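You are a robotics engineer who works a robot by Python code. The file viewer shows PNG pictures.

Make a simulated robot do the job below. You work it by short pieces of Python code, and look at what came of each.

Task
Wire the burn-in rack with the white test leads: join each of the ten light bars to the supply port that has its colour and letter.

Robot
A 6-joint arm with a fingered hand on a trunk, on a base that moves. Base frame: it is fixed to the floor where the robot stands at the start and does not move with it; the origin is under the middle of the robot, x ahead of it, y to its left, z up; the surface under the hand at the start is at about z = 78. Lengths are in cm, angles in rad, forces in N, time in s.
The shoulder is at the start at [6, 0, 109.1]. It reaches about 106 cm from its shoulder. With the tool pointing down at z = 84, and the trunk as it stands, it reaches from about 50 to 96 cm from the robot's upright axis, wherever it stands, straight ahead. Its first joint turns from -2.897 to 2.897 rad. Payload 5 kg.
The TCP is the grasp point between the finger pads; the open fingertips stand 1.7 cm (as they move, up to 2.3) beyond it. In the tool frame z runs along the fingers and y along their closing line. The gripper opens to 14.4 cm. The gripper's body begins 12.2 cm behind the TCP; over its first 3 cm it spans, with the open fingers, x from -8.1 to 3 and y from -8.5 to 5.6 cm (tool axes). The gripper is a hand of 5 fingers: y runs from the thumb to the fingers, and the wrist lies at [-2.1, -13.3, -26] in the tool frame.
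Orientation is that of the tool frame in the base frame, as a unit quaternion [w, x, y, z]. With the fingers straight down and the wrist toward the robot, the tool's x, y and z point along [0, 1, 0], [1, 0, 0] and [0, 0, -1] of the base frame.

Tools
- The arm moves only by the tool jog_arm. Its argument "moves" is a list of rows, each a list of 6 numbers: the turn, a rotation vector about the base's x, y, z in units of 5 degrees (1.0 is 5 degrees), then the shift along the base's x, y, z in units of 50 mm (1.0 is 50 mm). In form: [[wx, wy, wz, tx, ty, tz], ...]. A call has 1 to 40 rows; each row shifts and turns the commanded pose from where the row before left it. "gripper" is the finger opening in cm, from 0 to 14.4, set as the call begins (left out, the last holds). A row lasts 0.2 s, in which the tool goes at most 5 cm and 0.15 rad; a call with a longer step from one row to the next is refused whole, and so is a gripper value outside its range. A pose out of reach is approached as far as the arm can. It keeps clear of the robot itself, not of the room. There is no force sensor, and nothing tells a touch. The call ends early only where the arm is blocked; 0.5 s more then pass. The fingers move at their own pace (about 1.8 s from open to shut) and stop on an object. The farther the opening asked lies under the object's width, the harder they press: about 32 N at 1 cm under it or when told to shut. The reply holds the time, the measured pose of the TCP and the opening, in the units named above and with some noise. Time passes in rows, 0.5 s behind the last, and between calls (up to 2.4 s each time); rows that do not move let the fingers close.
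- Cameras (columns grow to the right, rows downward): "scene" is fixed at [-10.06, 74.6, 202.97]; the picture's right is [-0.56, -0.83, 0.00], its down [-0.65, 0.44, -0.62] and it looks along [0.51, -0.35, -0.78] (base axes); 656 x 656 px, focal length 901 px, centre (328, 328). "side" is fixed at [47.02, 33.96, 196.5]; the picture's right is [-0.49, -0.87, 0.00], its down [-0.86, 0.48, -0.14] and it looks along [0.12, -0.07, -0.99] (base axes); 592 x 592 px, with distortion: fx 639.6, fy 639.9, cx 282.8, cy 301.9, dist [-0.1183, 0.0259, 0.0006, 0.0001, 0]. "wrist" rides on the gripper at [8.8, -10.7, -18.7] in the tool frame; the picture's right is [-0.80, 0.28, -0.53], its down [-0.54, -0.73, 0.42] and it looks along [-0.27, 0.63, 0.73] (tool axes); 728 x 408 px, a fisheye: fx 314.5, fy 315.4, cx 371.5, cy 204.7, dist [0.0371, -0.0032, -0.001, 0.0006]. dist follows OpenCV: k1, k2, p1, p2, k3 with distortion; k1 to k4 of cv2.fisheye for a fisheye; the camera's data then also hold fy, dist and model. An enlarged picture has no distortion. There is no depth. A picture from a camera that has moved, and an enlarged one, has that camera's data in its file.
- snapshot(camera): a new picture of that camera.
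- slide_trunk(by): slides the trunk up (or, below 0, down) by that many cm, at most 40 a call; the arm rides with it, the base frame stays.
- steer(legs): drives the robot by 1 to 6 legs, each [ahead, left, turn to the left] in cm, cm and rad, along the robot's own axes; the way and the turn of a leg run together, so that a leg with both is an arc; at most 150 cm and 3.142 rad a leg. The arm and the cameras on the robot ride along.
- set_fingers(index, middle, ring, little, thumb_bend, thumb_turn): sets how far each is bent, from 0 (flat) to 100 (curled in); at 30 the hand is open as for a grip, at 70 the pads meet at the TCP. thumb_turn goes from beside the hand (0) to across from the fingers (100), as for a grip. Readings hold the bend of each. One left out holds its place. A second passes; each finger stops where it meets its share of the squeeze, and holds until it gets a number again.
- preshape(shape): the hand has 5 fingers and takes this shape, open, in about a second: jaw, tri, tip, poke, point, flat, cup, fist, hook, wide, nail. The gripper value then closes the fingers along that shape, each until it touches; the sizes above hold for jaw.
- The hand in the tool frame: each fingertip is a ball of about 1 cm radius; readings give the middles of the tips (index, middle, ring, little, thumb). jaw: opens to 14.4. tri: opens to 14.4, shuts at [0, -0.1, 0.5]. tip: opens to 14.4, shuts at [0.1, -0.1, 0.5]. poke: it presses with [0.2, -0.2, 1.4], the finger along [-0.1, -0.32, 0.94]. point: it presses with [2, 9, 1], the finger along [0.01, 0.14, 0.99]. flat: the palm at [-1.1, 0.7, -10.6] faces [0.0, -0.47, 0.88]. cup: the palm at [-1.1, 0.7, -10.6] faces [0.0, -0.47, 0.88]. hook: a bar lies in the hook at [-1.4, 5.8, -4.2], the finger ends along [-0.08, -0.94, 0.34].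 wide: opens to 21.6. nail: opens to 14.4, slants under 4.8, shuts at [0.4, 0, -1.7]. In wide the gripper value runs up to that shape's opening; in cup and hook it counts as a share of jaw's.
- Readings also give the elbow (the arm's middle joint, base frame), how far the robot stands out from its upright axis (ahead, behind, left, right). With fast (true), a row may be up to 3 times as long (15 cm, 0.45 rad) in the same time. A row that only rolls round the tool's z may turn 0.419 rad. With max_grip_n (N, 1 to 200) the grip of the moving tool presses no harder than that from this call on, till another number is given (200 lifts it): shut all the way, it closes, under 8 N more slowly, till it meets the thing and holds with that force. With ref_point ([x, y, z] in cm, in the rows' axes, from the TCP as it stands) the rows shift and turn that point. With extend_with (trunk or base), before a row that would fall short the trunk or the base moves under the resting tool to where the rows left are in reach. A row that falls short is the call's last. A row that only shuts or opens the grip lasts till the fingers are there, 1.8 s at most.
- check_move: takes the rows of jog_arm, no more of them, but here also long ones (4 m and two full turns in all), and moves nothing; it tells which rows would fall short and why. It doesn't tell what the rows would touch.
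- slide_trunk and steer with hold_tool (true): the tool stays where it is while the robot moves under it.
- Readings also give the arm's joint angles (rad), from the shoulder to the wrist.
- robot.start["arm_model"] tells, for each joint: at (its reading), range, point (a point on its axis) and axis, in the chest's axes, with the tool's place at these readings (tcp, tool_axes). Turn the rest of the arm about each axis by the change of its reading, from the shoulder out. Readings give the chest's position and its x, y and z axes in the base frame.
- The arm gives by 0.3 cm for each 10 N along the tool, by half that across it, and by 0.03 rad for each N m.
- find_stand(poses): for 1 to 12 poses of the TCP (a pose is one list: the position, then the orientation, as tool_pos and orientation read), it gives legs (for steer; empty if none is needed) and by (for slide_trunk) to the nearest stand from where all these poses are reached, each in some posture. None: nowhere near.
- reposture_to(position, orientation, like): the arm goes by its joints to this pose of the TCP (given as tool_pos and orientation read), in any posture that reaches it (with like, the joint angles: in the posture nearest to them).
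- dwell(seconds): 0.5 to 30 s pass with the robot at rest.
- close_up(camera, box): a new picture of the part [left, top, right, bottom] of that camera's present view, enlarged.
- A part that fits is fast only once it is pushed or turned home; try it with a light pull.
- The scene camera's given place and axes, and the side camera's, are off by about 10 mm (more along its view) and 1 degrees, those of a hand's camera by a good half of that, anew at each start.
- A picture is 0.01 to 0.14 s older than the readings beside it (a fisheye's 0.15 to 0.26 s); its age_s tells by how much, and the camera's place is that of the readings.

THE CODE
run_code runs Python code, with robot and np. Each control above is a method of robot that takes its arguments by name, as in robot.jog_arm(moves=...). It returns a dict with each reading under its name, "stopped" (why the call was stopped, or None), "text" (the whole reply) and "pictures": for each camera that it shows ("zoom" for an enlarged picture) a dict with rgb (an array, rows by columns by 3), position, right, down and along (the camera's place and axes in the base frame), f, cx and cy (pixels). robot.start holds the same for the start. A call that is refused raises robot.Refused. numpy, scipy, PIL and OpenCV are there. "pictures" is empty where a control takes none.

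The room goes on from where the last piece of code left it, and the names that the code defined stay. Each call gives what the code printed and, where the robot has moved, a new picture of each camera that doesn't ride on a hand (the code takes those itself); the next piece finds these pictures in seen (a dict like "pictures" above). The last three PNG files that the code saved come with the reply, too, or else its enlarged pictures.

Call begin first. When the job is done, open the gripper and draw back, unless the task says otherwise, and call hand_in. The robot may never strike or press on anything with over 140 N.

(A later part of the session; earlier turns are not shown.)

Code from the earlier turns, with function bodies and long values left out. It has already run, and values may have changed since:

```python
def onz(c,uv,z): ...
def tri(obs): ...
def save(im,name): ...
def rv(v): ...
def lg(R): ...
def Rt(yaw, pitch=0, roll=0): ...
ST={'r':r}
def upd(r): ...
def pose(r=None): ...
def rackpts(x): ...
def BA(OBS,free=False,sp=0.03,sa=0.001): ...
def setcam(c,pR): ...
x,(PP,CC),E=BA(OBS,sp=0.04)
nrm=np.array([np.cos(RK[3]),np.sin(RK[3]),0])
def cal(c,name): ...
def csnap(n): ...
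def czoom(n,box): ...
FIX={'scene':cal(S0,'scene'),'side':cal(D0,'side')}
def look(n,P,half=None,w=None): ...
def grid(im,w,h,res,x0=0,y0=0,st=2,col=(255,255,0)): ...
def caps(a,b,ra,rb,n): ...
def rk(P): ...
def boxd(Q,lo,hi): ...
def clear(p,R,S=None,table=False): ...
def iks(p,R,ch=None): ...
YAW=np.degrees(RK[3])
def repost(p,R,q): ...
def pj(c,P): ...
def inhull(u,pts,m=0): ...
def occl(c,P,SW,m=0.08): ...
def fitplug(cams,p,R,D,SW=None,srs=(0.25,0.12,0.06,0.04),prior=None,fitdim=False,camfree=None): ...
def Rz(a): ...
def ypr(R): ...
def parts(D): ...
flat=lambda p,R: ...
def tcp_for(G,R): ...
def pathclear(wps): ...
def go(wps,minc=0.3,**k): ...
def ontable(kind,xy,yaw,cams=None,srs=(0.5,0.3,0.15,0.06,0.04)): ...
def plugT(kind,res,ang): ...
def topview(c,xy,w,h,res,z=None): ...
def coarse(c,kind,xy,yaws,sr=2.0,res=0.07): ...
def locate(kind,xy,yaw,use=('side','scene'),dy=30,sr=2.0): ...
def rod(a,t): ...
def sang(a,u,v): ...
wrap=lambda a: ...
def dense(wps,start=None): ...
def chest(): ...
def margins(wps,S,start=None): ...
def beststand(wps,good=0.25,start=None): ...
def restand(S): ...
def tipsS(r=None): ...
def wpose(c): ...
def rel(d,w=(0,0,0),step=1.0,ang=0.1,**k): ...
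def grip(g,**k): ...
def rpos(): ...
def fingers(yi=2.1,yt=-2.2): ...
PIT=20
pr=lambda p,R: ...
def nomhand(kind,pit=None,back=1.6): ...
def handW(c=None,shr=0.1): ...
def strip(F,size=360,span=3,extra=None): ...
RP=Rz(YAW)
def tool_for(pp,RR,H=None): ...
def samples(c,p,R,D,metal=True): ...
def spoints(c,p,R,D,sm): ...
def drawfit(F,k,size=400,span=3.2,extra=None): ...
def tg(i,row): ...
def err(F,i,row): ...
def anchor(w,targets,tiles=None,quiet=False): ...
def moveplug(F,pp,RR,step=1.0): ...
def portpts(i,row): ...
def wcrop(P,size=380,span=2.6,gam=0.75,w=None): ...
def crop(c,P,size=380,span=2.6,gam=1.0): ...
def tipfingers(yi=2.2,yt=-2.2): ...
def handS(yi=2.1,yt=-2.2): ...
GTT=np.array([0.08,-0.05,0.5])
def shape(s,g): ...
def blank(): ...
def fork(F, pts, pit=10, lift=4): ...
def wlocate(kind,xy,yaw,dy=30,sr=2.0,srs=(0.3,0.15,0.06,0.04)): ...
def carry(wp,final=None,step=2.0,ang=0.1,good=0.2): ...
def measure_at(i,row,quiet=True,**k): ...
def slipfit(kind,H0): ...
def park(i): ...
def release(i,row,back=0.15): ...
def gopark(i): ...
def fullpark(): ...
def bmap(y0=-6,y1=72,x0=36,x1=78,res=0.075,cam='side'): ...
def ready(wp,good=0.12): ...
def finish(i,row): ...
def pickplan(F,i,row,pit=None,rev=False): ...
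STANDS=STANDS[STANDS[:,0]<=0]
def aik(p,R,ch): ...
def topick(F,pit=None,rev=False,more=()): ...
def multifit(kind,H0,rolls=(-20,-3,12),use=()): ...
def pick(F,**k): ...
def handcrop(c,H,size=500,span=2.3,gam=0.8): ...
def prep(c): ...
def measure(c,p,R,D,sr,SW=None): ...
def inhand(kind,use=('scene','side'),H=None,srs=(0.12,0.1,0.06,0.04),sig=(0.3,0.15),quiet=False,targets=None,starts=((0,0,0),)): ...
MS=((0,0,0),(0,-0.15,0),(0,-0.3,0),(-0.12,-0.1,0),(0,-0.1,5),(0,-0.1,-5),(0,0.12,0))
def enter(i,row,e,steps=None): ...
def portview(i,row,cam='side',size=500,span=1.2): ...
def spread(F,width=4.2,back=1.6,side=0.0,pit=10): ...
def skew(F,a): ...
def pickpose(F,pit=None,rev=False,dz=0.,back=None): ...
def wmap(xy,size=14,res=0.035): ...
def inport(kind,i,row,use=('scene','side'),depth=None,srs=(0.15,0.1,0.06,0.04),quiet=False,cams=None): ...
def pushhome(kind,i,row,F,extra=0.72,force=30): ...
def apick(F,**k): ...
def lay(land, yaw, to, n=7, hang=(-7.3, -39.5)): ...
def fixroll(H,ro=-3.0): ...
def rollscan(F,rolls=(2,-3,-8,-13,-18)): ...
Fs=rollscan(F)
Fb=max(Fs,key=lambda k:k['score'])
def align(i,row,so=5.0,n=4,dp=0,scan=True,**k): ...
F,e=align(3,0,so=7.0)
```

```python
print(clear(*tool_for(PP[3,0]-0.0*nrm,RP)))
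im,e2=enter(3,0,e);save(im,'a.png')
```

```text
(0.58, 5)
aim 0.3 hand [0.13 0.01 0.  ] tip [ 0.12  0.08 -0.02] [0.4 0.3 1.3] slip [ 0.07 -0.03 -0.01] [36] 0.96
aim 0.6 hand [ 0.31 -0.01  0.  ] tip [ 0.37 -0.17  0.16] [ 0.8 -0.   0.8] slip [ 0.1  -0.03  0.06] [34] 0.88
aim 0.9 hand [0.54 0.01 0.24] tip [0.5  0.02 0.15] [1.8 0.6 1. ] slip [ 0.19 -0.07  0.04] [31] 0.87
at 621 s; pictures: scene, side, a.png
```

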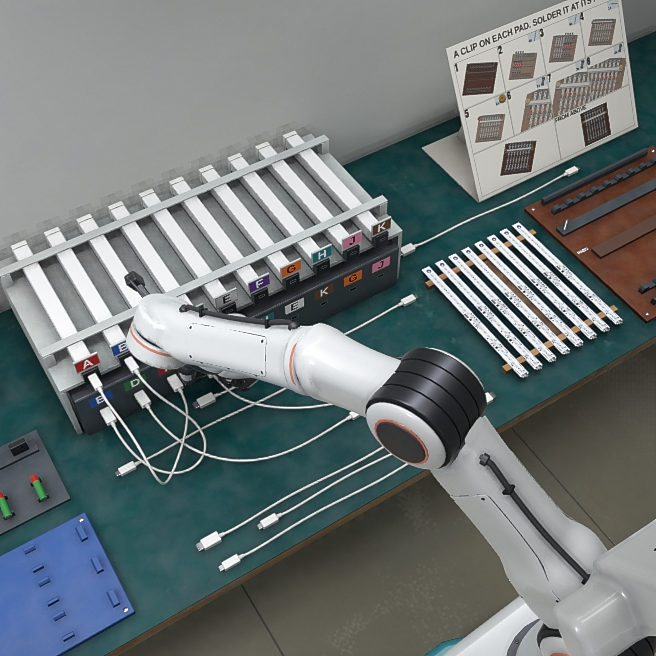

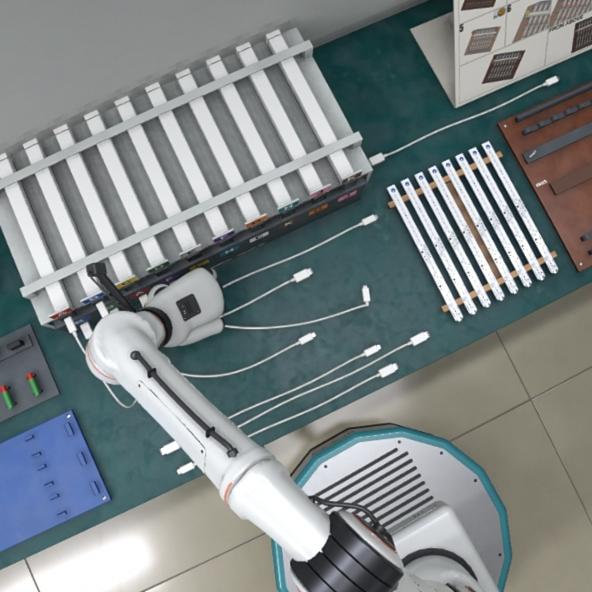

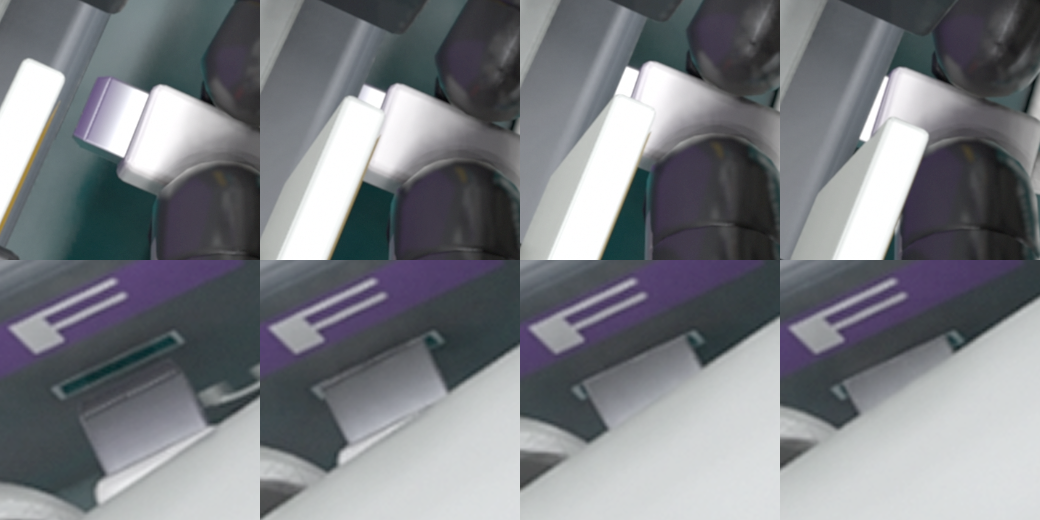

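```python
save(finish(3,0),'b.png');fullpark();save(bmap(-4,72,37,78,0.085),'a.png')
```

```text
port 3 0 front [-0.497 -0.022  0.016] [3.7 1.  1.2] [113, 124] [114, 126]
regrip shift [0.17 0.14 0.12] [97] True
push [(0.2, 0.06), (0.4, 0.07), (0.6, 0.27), (0.8, 0.3), (1.0, 0.52), (1.2, 0.57), (1.22, 0.57)] width 0.8 0.78
port 3 0 front [-0.018  0.008  0.019] [1.8 0.7 1.8] [108, 117] [108, 117]
at 654 s; pictures: scene, side, b.png, a.png
```

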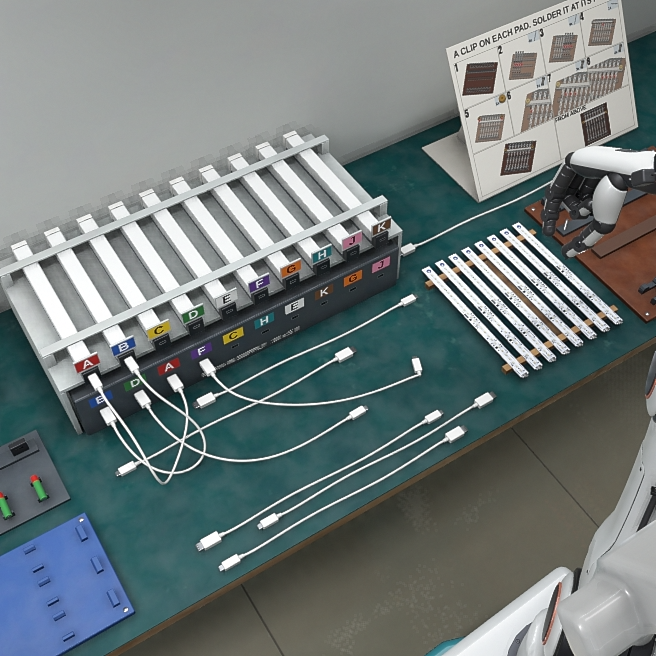

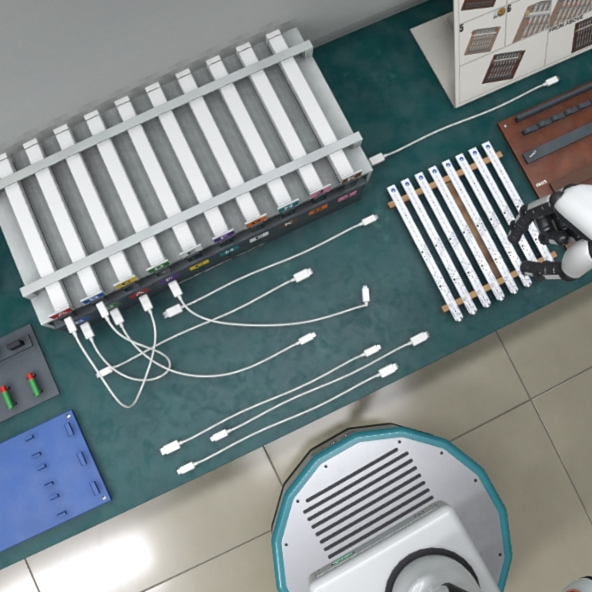

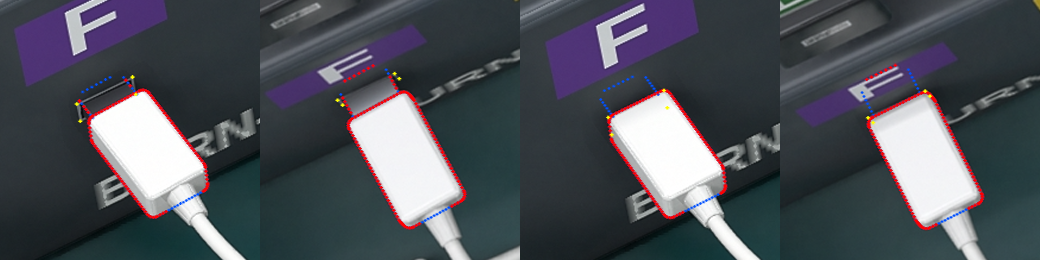

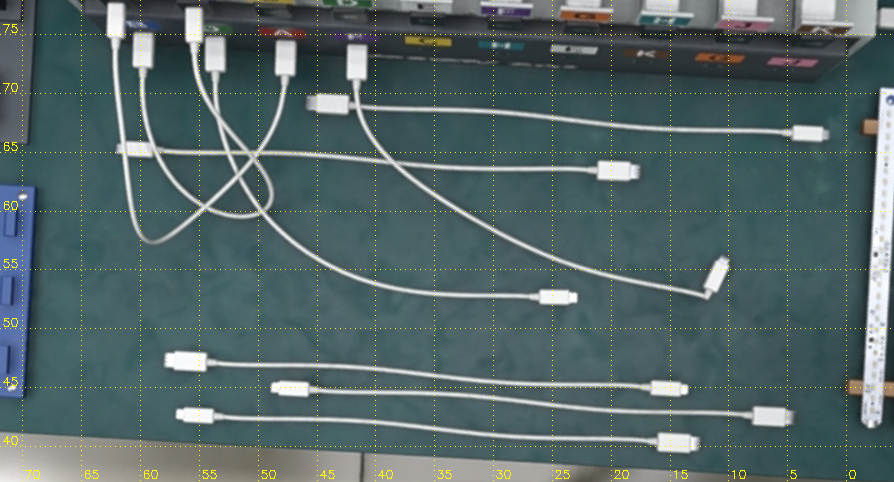

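```python
def nudge(pts,yaw,pit=15,dz=0.12,lift=5,g=0.3):
    zc=78.0+1.3*np.cos(np.radians(pit))+0.5*np.sin(np.radians(pit))+dz;R=Rt(yaw,pit)
    at=lambda xy,z=zc:(np.array([xy[0],xy[1],z])-R@GTT,R)
    wp=[at(pts[0],zc+8),at(pts[0],zc+1.3)];ready(wp+[at(p) for p in pts],0.1)
    go(wp[:1]);shape('tip',g);go(wp[1:],step=2);go([at(pts[0])],step=0.5);print('z off',round(rpos()[2]-at(pts[0])[0][2],2))
    go([at(p) for p in pts[1:]],step=0.5)
    d=np.array(pts[-1])-pts[-2];d=d/np.linalg.norm(d)*0.4;go([at(np.array(pts[-1])-d)],step=0.5);go([at(np.array(pts[-1])-d,zc+lift)],step=1.5)
F=locate('A',(63.4,19.3),-92)
go([([58,15,95],Rt(15,PIT))])
nudge([(60.9,17.2),(63.2,17.4)],YAW)
rel([-3,1,0],step=1.5)
F=wlocate('A',(63.9,19.4),-60,dy=45);save(wmap((63,19)),'a.png')
```

```text
[(0.96, array([63.47, 19.86]), np.int64(-92)), (0.89, array([63.47, 19.86]), np.int64(-92))]
A front [63.396 18.448 78.377] [-92.7   0.1   0.9] [109, 121] [125, 121]
z off -0.03
wrist sees A 0.95 [64.876 18.684 78.38 ] [-81.2  -2.7   1.5] [107] [128]
at 672 s; pictures: scene, side, a.png
```

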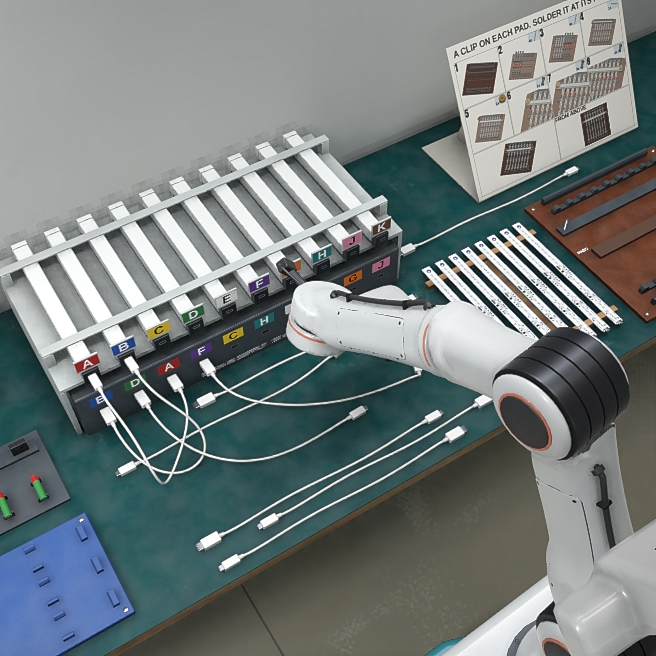

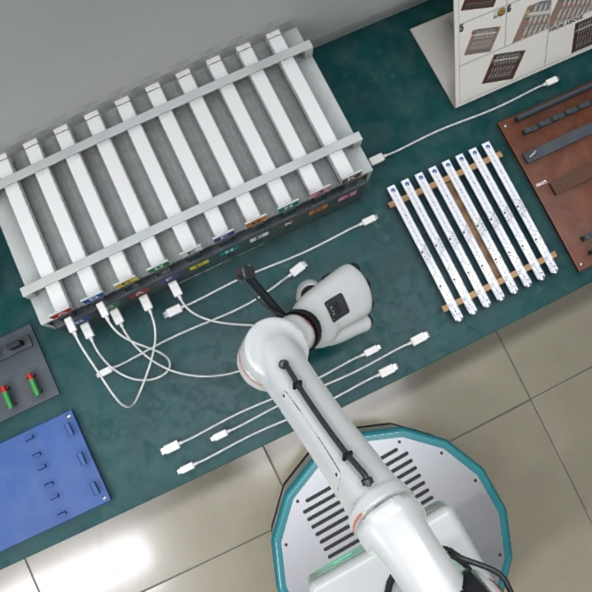

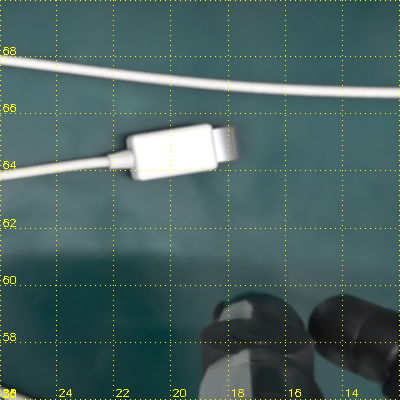

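```python
nudge([(65.8,24.6),(59.3,24.3)],YAW,dz=0.04)
rel([-3,-3,0],step=1.5)
F=wlocate('A',(60.5,20.5),-65,dy=45,sr=3);save(wmap((61,21)),'a.png')
```

```text
z off 0.04
wrist sees A 0.95 [59.33  18.35  78.416] [-85.2   0.4  -1.9] [113] [114]
at 686 s; pictures: scene, side, a.png
```

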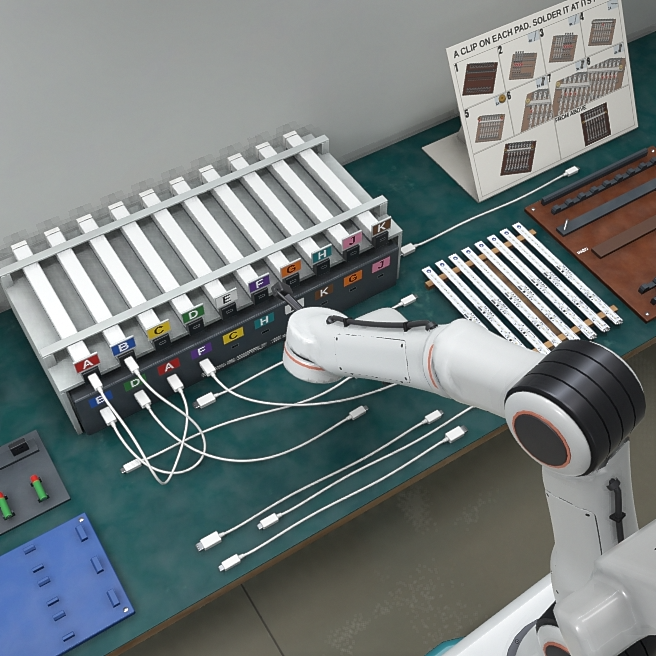

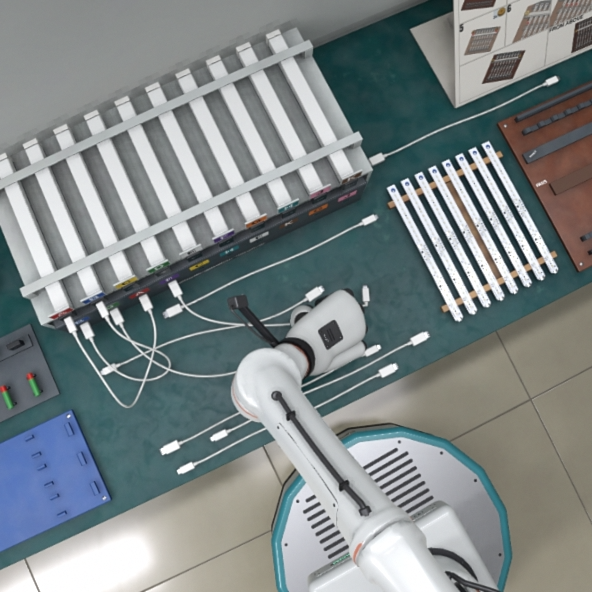

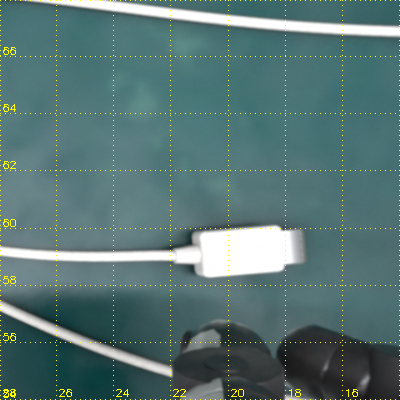

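```python
shape('nail',2.5)
ST['yo']=20;topick(F);ST['yo']=0
Fh=apick(F)
carry([([59.5,10,85],Rz(-75)),([59.5,-4,88],Rz(-70)),([60,-8,95],Rz(-65))],step=1.2)
save(np.hstack([strip(Fh,378,2.3),bmap(10,70,44,78,0.09,'scene')]),'a.png');print(ST['r']['grip_width'])
```

```text
skew 24 (0.46, 82)
hover fit [ 0.12  -0.137  0.037] [-84.8   0.9  -0. ] [83] [86]
down: aim 77.5 read 77.51 77.45
width 1.38 0.97
in hand [ 1.565  0.118 -0.349] ypr [-10.   -1.3  31.3] pinch [-1.619  0.286  0.783] [60] [67]
refit [ 1.694 -0.206 -0.583] [-3.8  7.7 -3.4] [54] [57]
0.89
at 710 s; pictures: scene, side, a.png
```

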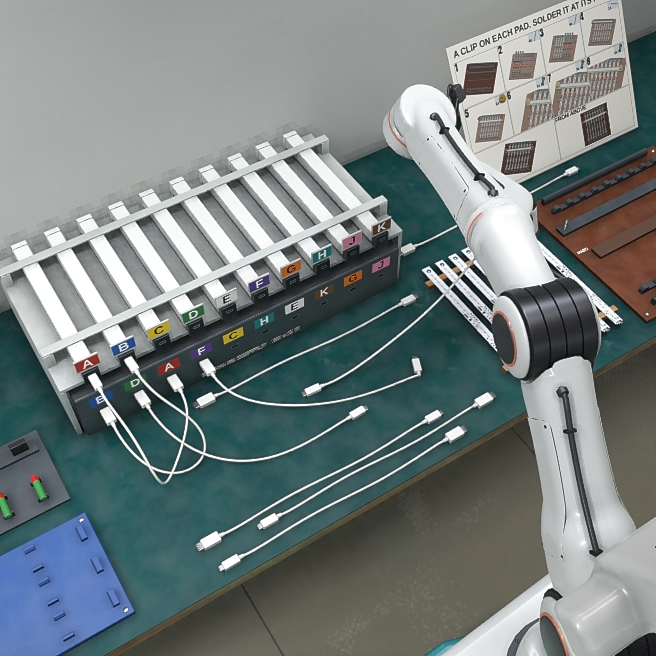

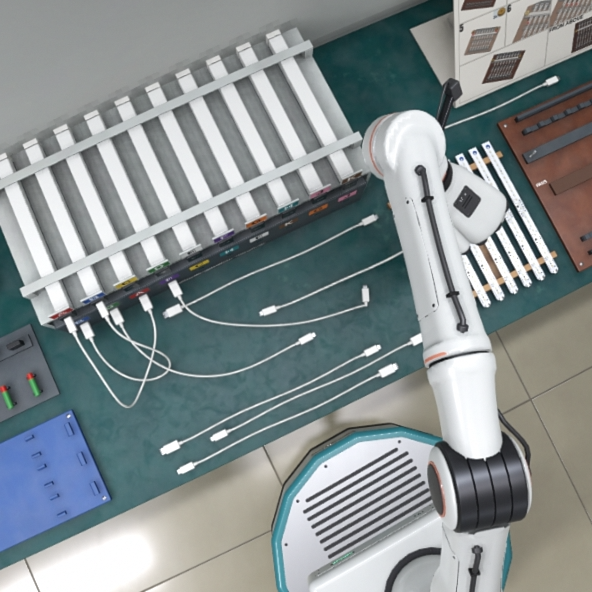

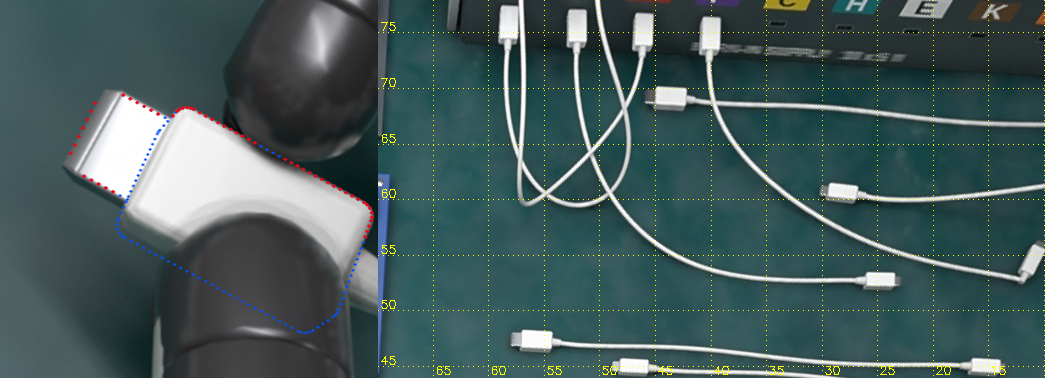

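```python
Fk=inhand('A',use=(),starts=MS,quiet=True);Fs=rollscan(Fk,(-3,-9,-15,-21,-27));print([round(k['score']) for k in Fs]);Fb=max(Fs,key=lambda k:k['score']);ST['H']=Fb['H'];print(Fb['H'][0],ypr(Rt(0,PIT)@Fb['H'][1]))
save(strip(Fb,400,2.3),'a.png')
carry([([61,5,108],Rz(-45)),([62,16,120],Rz(-45)),([62,20,125],Rz(-45))],step=1.5)
carry([([53.5,55,125],Rz(-50)),([52.6,60,123],Rz(-60))],step=1.2,ang=0.06)
upd(robot.dwell(seconds=5));print(ST['r']['grip_width'])
```

```text
[37, 35, 28, 34, 34]
[ 1.652 -0.108 -0.455] [-3.   6.9 -3. ]
restand (array([ -3.7 ,  27.73, 114.  ]), np.float64(0.33), np.float64(-1.0), np.float64(0.78))
stand [ -3.84  27.91 114.12] tool moved [ 0.16  0.06 -0.01]
restand (array([  0.,  56., 117.]), np.float64(0.28), np.float64(-1.0), np.float64(0.51))
stand [  0.26  55.72 116.65] tool moved [-0.24 -0.32 -0.04]
0.86
at 740 s; pictures: scene, side, a.png
```

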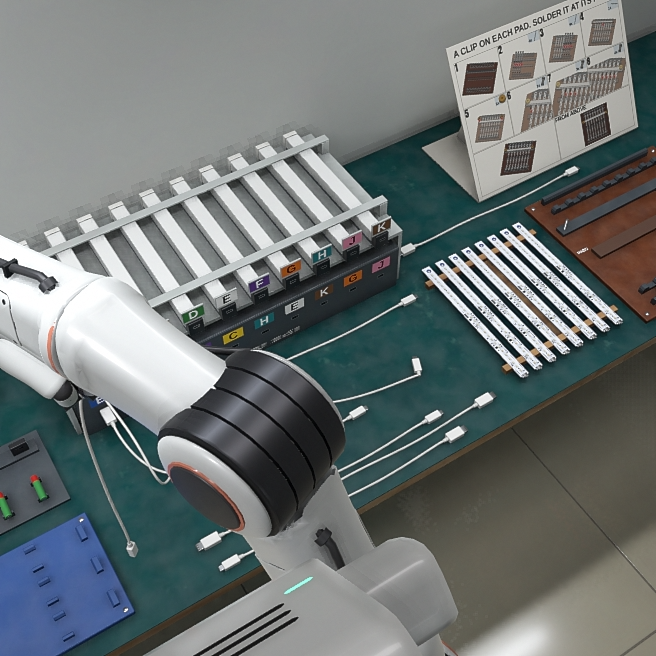

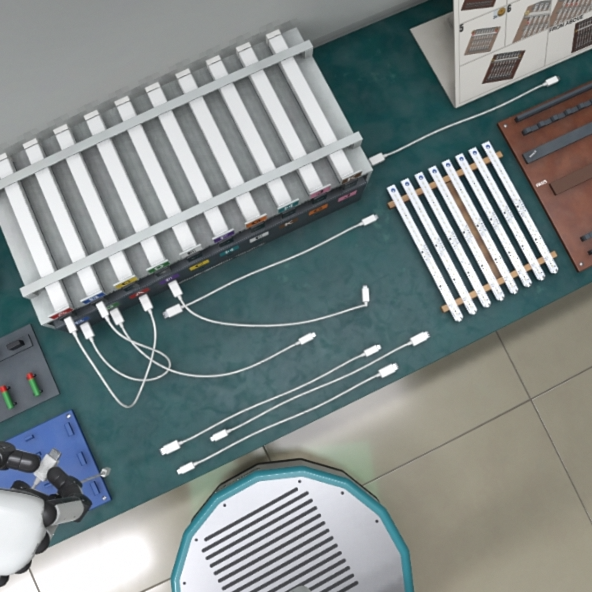

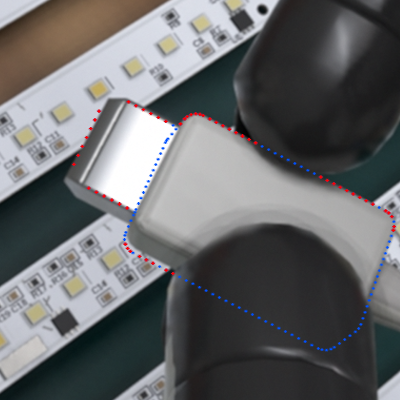

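```python
Ph,rs=tri([(FIX['scene'],(132,549)),(FIX['side'],(106,473))]);p,R=pose();held=p+R@ST['H'][0];off=Ph-held;print(Ph,rs,held,off)
u=Rz(-60)[:,0];land=np.array([49.8,65.0,0]);h0=land-off*[1,1,0]+[0,0,78.0-off[2]+2.0];print(h0)
carry([(h0-u*1.0+[0,0,1.0],Rz(-60))],step=0.6,ang=0.05);upd(robot.dwell(seconds=3))
carry([(h0+u*1.5+[0,0,-1.0],Rz(-60)),(h0+u*7+[0,0,-4],Rz(-60)),(h0+u*13+[0,0,-9],Rz(-60))],step=0.8,ang=0.06)
carry([(h0+u*18+[0,0,-17],Rz(-50)),([64,38,93],Rz(-30))],step=1.2,ang=0.06)
carry([([65.5,36,88],Rz(-10)),(PP[4,0]-6.5*nrm+[0,0,2],RP),(PP[4,0]-6.5*nrm,RP)],final=(PP[4,0],RP),step=1.5)
F,e=align(4,0,so=6.5);save(strip(F,400,2.3),'a.png')
```

```text
[48.8   66.337 86.378] [0.08, 0.08] [ 52.644  60.037 123.004] [ -3.845   6.301 -36.626]
[ 53.645  58.699 116.626]
tip [-5.62  -0.08  -0.437] [-1.1 -3.5 -5.2] in hand [ 1.56   0.033 -0.149] [-4.5  3.2 -8. ] anch 6 [63, 13] [63, 17] sd [0.005 0.011 0.024]
Traceback (most recent call last):
  File "code95", line 8, in <module>
    F,e=align(4,0,so=6.5);save(strip(F,400,2.3),'a.png')
        ~~~~~^^^^^^^^^^^^
  File "code88", line 6, in align
    if len(F['n'])<2 or F['n'][0]<30 or F['n'][1]<20 or F['na']<1: save(strip(F,450,2.3),'a.png');raise RuntimeError('poor measurement')
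                                                                                                  ^^^^^^^^^^^^^^^^^^^^^^^^^^^^^^^^^^^^^^
RuntimeError: poor measurement
at 758 s; pictures: scene, side, a.png
```

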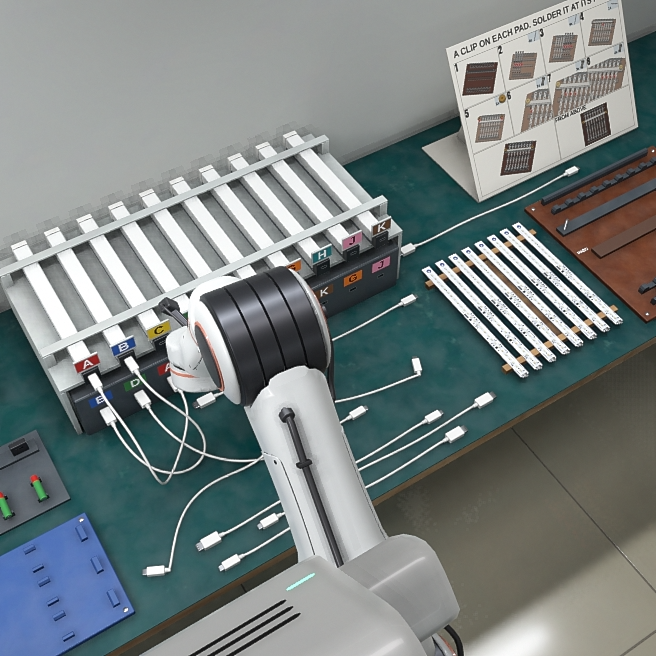

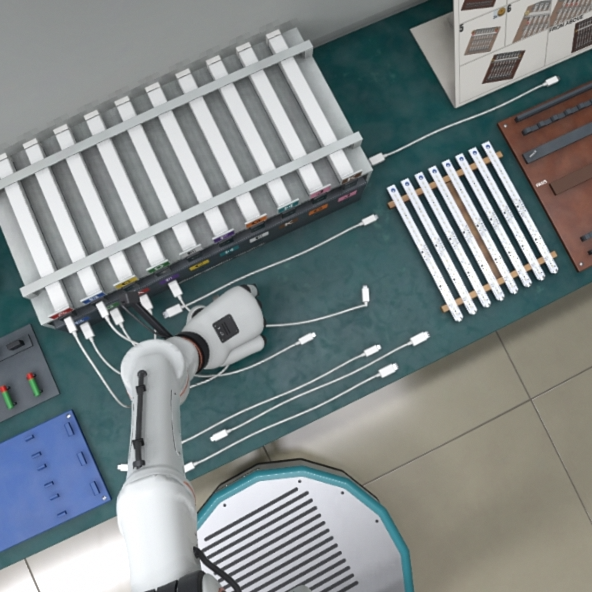

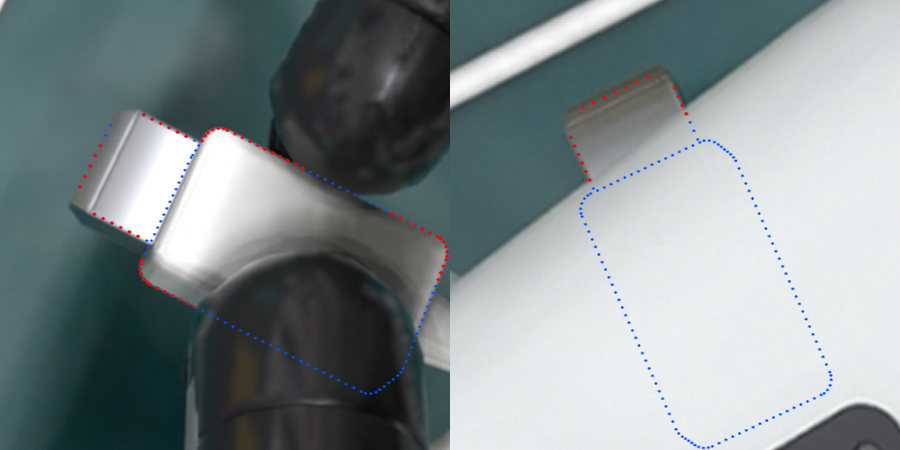

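```python
def measureH(i,row,so=6.5,lean=12,rolls=(1,-3,-7,-11,-15,-19)):
    go([tool_for(PP[i,row]-so*nrm+[0,0,0.9],RP@rv([0,-np.radians(lean),0]))],step=1)
    F,e,a=measure_at(i,row,starts=MS,sig=(0.2,np.array([0.1,0.1,0.08])))
    if len(F['n'])<2 or F['na']<1: save(strip(F,450,2.3),'a.png');raise RuntimeError('poor measurement')
    Fs=rollscan(F,rolls);Fb=max(Fs,key=lambda k:k['score']);print('rollscan',[round(k['score']) for k in Fs],Fb['H'][0],ypr(Rt(0,PIT)@Fb['H'][1]),Fb['n'])
    if min(Fb['n'])<35: save(strip(Fb,450,2.3),'a.png');raise RuntimeError('poor measurement')
    ST['H']=Fb['H'];return Fb
def align2(i,row,so=5.0,n=4):
    H0=ST['H'];go([tool_for(PP[i,row]-so*nrm,RP)],step=1)
    for it in range(n):
        ST['H']=H0
        F,e,a=measure_at(i,row,sig=(0.025,np.array([0.01,0.015,0.015])),srs=(0.08,0.06,0.04));ST['F']=F
        if F['n'][0]<25 or F['na']<1: save(strip(F,450,2.3),'a.png');raise RuntimeError('poor measurement')
        ST['H']=F['H']
        if abs(e[1])<0.08 and abs(e[2])<0.08 and abs(a[0])<2 and abs(a[1])<2.5 and abs(a[2])<2.5: break
        if it<n-1: moveplug(F,PP[i,row]-so*nrm,RP)
    return F,e
ST['H']=ST['F']['H']
Fb=measureH(4,0);F,e=align2(4,0,so=5.5);save(np.hstack([strip(Fb,350,2.3),strip(F,350,2.3)]),'a.png')
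```

```text
Traceback (most recent call last):
  File "code96", line 20, in <module>
    Fb=measureH(4,0);F,e=align2(4,0,so=5.5);save(np.hstack([strip(Fb,350,2.3),strip(F,350,2.3)]),'a.png')
  File "code96", line 3, in measureH
    go([tool_for(PP[i,row]-so*nrm+[0,0,0.9],RP@rv([0,-np.radians(lean),0]))],step=1)
    ~~^^^^^^^^^^^^^^^^^^^^^^^^^^^^^^^^^^^^^^^^^^^^^^^^^^^^^^^^^^^^^^^^^^^^^^^^^^^^^^
  File "code24", line 12, in go
    if e>0.6 or c[0]<minc: raise RuntimeError(f'path bad: q={q} e={e} m={m} clear={c}')
                           ^^^^^^^^^^^^^^^^^^^^^^^^^^^^^^^^^^^^^^^^^^^^^^^^^^^^^^^^^^^^
RuntimeError: path bad: q=[ 0.224  0.667  0.     2.069 -2.124  0.505  3.002] e=8.53 m=0.0 clear=(5.72, 82)
at 758 s; pictures: none, as the robot has not moved
```

```python
def portstand(i,row):
    wp=[tool_for(PP[i,row]-6.5*nrm+[0,0,0.9],RP@rv([0,-0.24,0])),tool_for(PP[i,row]-5*nrm,RP),tool_for(PP[i,row]+0.5*nrm,RP),(PP[i,row]-2*nrm+[0,0,0.5],Rt(YAW,PIT))]
    c=chest();S=STANDS[(STANDS[:,1]<=36)&(STANDS[:,2]<=102)];m=margins(wp,S,pose());m0=margins(wp,c,pose())[0]
    if m0>0.15 and c[1]<38 and c[2]<104: return
    cost=-np.minimum(m,0.3)*100+np.linalg.norm((S-[0,PP[i,0][1]*0.6+4,93])*[0.2,0.15,0.1],axis=1);restand(S[cost.argmin()])
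portstand(4,0)
Fb=measureH(4,0);F,e=align2(4,0,so=5.5);save(np.hstack([strip(Fb,350,2.3),strip(F,350,2.3)]),'a.png')
```

```text
stand [-0.12 24.05 93.28] tool moved [0.09 0.   0.01]
tip [-5.691  0.003  1.082] [ 1.8 11.7 -2. ] in hand [ 1.593 -0.007 -0.123] [-2.7  2.4 -9.6] anch 7 [66, 68] [66, 76] sd [0.004 0.01  0.026]
rollscan [94, 106, 115, 124, 103, 87] [ 1.595 -0.006 -0.122] [ -2.8   2.2 -10.9] [67, 69]
tip [-4.591 -0.006 -0.091] [-0.5 -0.6  0.4] in hand [ 1.568  0.02  -0.091] [ -3.4   1.7 -10.7] anch 5 [71, 48] [72, 61] sd [0.004 0.007 0.022]
tip [-4.583  0.053  0.02 ] [-0.  -0.3  0.1] in hand [ 1.57   0.02  -0.091] [ -3.5   1.6 -10.6] anch 6 [71, 47] [72, 62] sd [0.004 0.007 0.022]
at 773 s; pictures: scene, side, a.png
```

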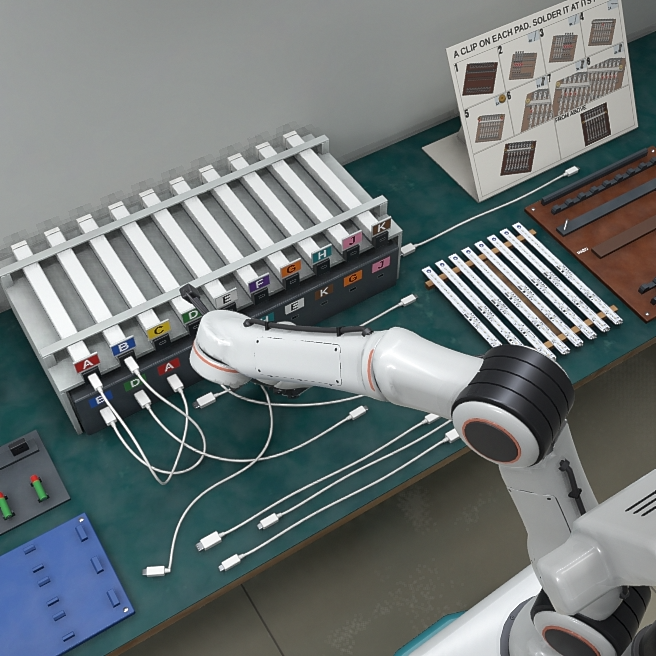

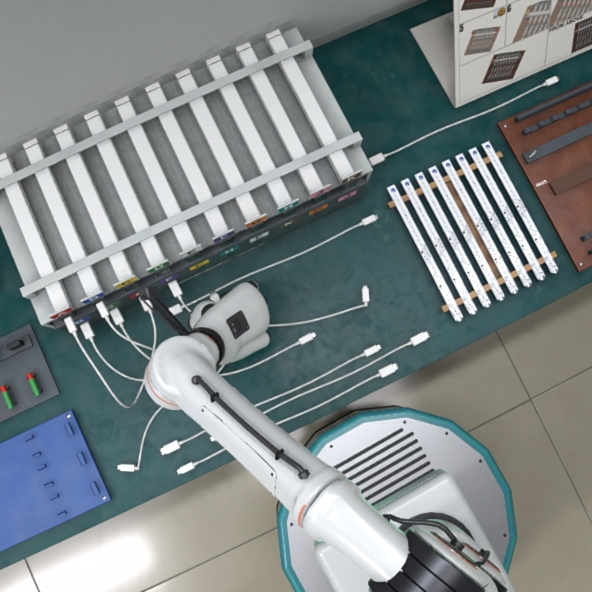

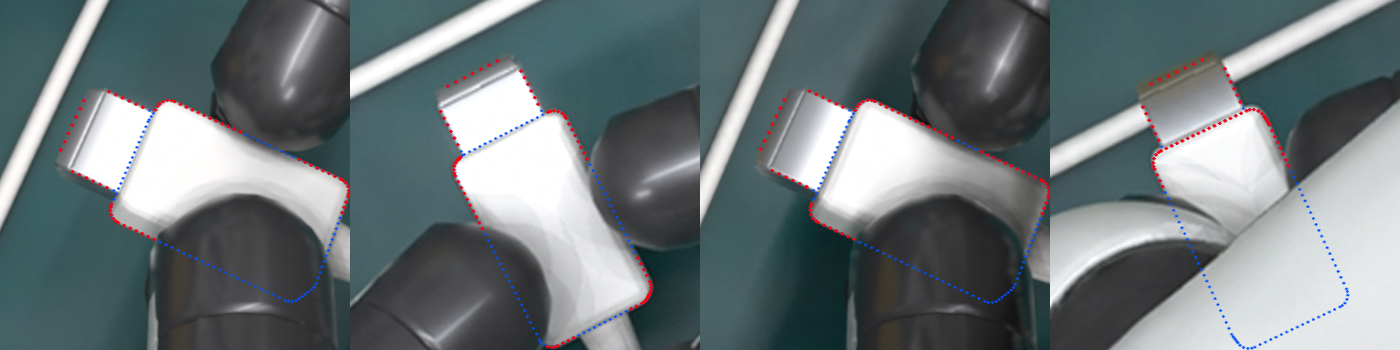

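```python
im,e2=enter(4,0,e);save(im,'a.png')
if e2[0]>0.25: save(finish(4,0),'b.png')
```

```text
aim 0.3 hand [ 0.34  0.05 -0.06] tip [ 0.2  -0.09 -0.01] [-0.6  0.9  0.3] slip [0.05 0.   0.  ] [44] 0.88
aim 0.6 hand [ 0.27  0.02 -0.02] tip [ 0.32 -0.03 -0.04] [3.4 1.6 0.3] slip [0.04 0.04 0.01] [39] 0.86
aim 0.9 hand [ 0.85 -0.2   0.06] tip [ 0.51  0.01 -0.11] [ 2.  -1.7  0.3] slip [ 0.24 -0.01  0.11] [31] 0.83
port 4 0 front [-0.474 -0.027  0.018] [ 3.7  0.1 -0.4] [112, 126] [114, 128]
regrip shift [ 0.16 -0.15  0.  ] [85] True
push [(0.2, -0.06), (0.4, 0.18), (0.6, 0.33), (0.8, 0.42), (1.0, 0.45), (1.19, 0.88)] width 1.32 1.37
port 4 0 front [-0.042 -0.008  0.021] [ 2.9  0.7 -0.3] [108, 119] [108, 120]
at 809 s; pictures: scene, side, a.png, b.png
```

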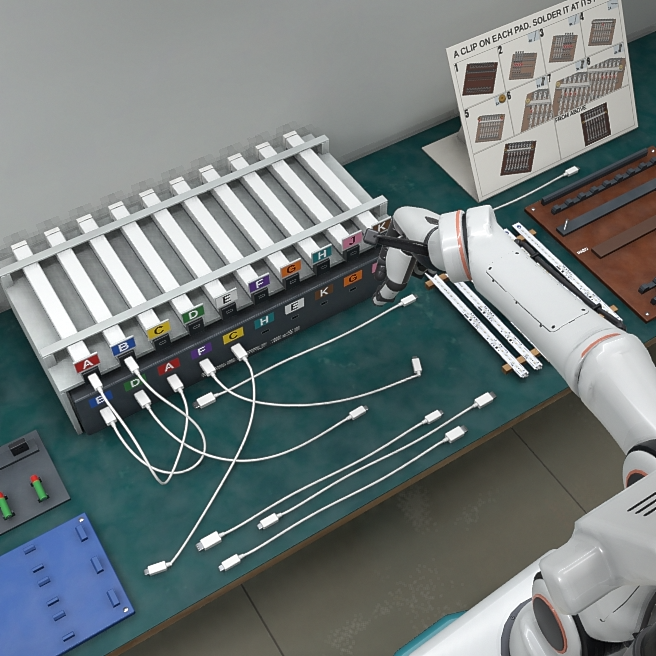

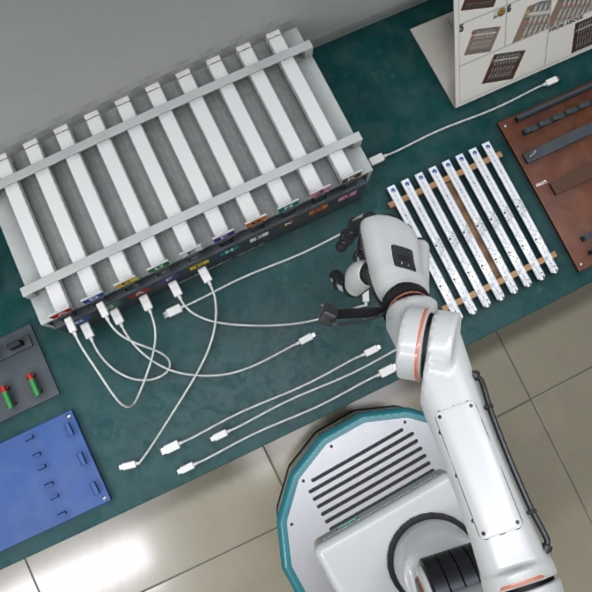

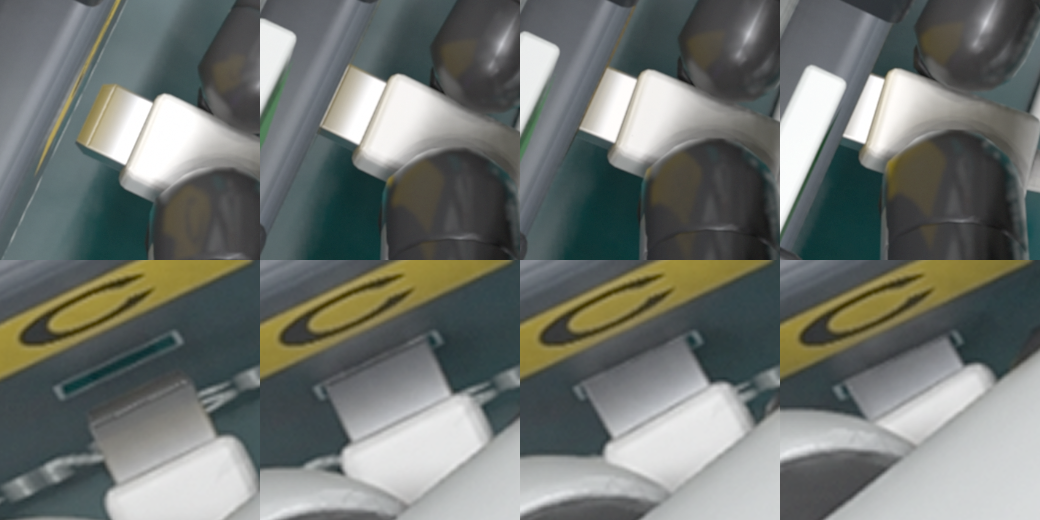

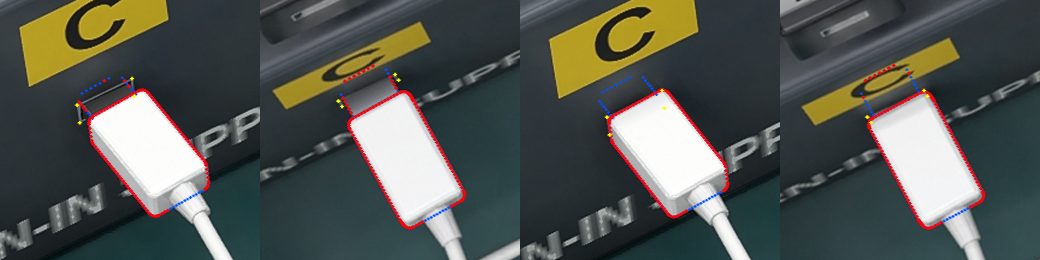

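```python
P=onz(FIX['side'],(127,466),78.6);print(P)
F=locate('C',P[:2],100);im0=strip(F,300,4)
topick(F);Fh=apick(F)
save(np.hstack([im0,strip(Fh,300,4)]),'a.png')
```

```text
[48.178 64.578 78.6  ]
[(0.91, array([48.178, 64.368]), np.int64(75)), (0.89, array([48.108, 64.298]), np.int64(75))]
C front [48.456 65.498 78.346] [74.9 -0.3  0.1] [109, 121] [110, 121]
skew 0 (20.62, 12)
hover fit [-0.026 -0.054  0.053] [75.  -0.1 -0.2] [74] [75]
down: aim 77.5 read 77.74 77.42
width 0.9 0.7
in hand [ 1.661 -0.173 -0.367] ypr [ 2.5 -1.1 -2.8] pinch [-1.709 -0.135  0.766] [64, 13] [68, 14]
refit [ 1.656 -0.164 -0.35 ] [ 2.5 -1.4 -2.6] [64] [67]
at 826 s; pictures: scene, side, a.png
```

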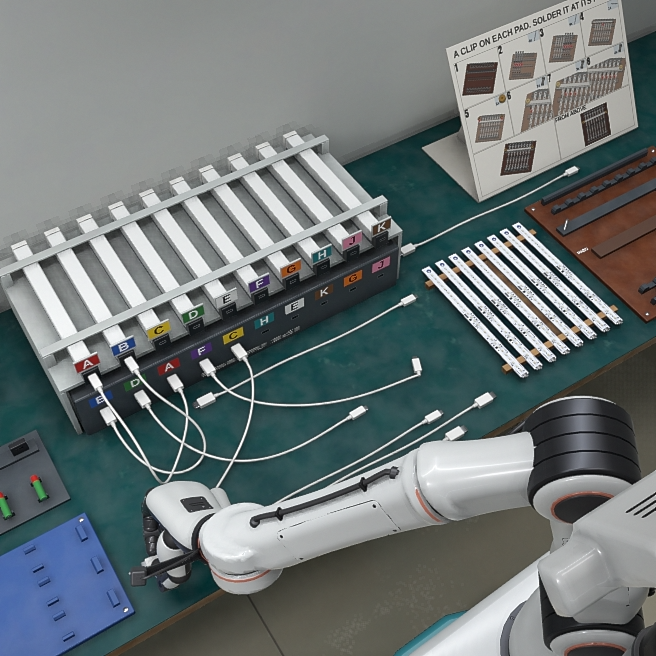

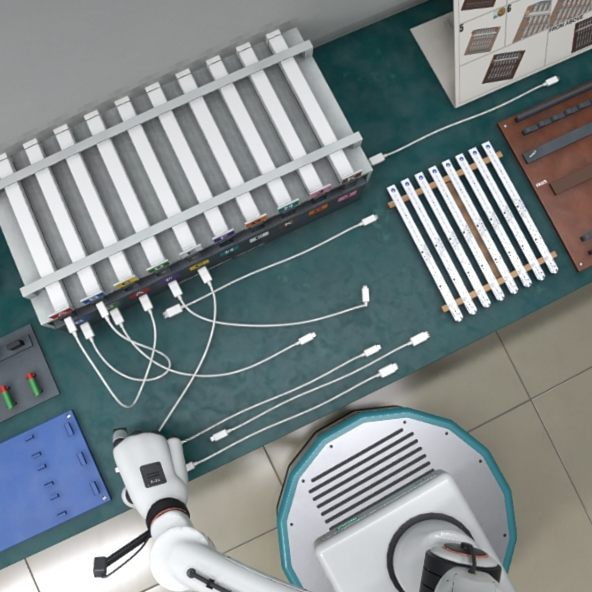

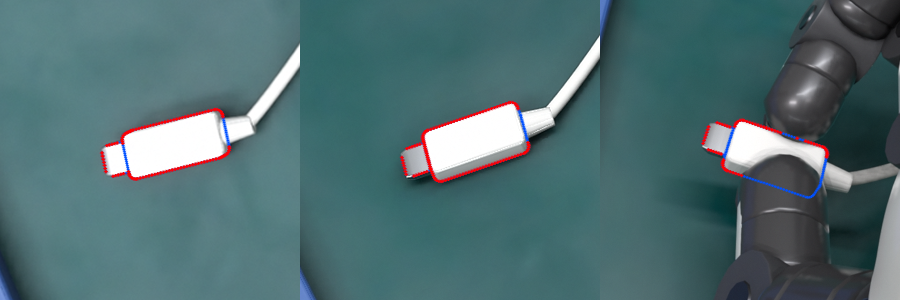

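```python
carry([([52,60,88],Rz(65)),([60,52,96],Rz(25)),(PP[2,1]-7.5*nrm+[0,0,2.5],RP)],final=(PP[2,1],RP))
portstand(2,1)
Fb=measureH(2,1);F,e=align2(2,1,so=5.2);save(np.hstack([strip(Fb,350,2.1),strip(F,350,2.1)]),'a.png')
```

```text
tip [-5.742  0.059  0.748] [-1.8 11.7 -9.7] in hand [ 1.591 -0.129 -0.143] [  0.8  -1.7 -12.4] anch 3 [61, 59] [68, 59] sd [0.005 0.011 0.023]
rollscan [76, 79, 90, 100, 101, 90] [ 1.594 -0.128 -0.146] [  0.8  -1.9 -15. ] [60, 60]
tip [-4.729  0.169 -0.078] [ 1.4  0.  -0.1] in hand [ 1.516 -0.174 -0.116] [  2.   -2.5 -15.1] anch 3 [64, 64] [65, 66] sd [0.003 0.005 0.022]
tip [-4.562 -0.019 -0.009] [ 0.  -0.2 -0.1] in hand [ 1.516 -0.173 -0.115] [  1.9  -2.6 -15.1] anch 3 [64, 62] [65, 64] sd [0.003 0.005 0.022]
at 835 s; pictures: scene, side, a.png
```

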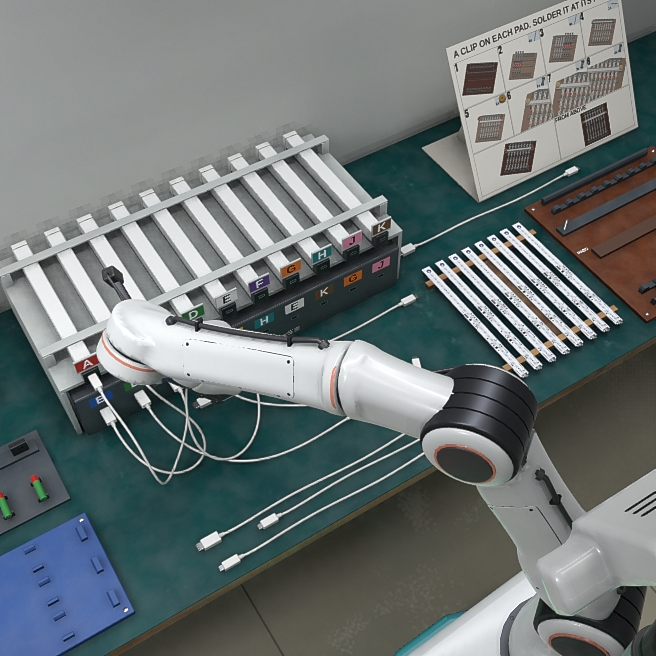

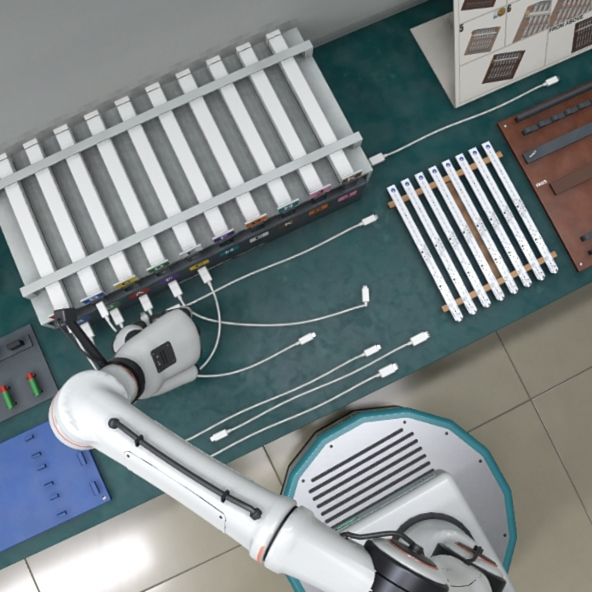

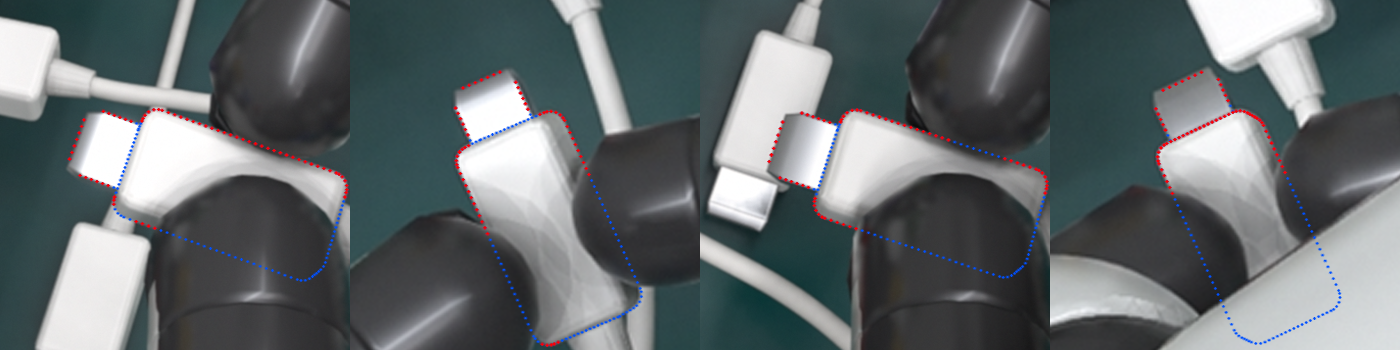

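```python
CS=[(0.22,0),(0.5,0.02),(0.8,0.03)]
im,e2=enter(2,1,e,steps=CS);save(im,'a.png')
if e2[0]>0.25: save(finish(2,1),'b.png')
```

```text
aim 0.22 hand [0.24 0.03 0.09] tip [ 0.16 -0.14  0.21] [-1.5  5.3  0.8] slip [0.18 0.01 0.15] [52] 0.49
aim 0.5 hand [0.4  0.05 0.13] tip [ 0.3  -0.09  0.13] [-1.9  5.2  1. ] slip [0.26 0.02 0.17] [50] 0.47
aim 0.8 hand [ 0.86 -0.05  0.11] tip [0.73 0.01 0.51] [-1.7  8.7  1.4] slip [ 0.17 -0.07  0.02] [28] 0.46
port 2 1 front [-0.388 -0.017 -0.06 ] [-0.9  5.1  1.8] [107, 91] [116, 112]
regrip shift [ 0.27 -0.18  0.21] [64] True
push [(0.2, -0.07), (0.4, 0.19), (0.6, 0.22), (0.8, 0.38), (1.0, 0.49), (1.11, 0.49)] width 0.81 0.72
port 2 1 front [-0.02   0.015  0.002] [ 2.3 -0.5  1.3] [103, 92] [103, 97]
at 873 s; pictures: scene, side, a.png, b.png
```

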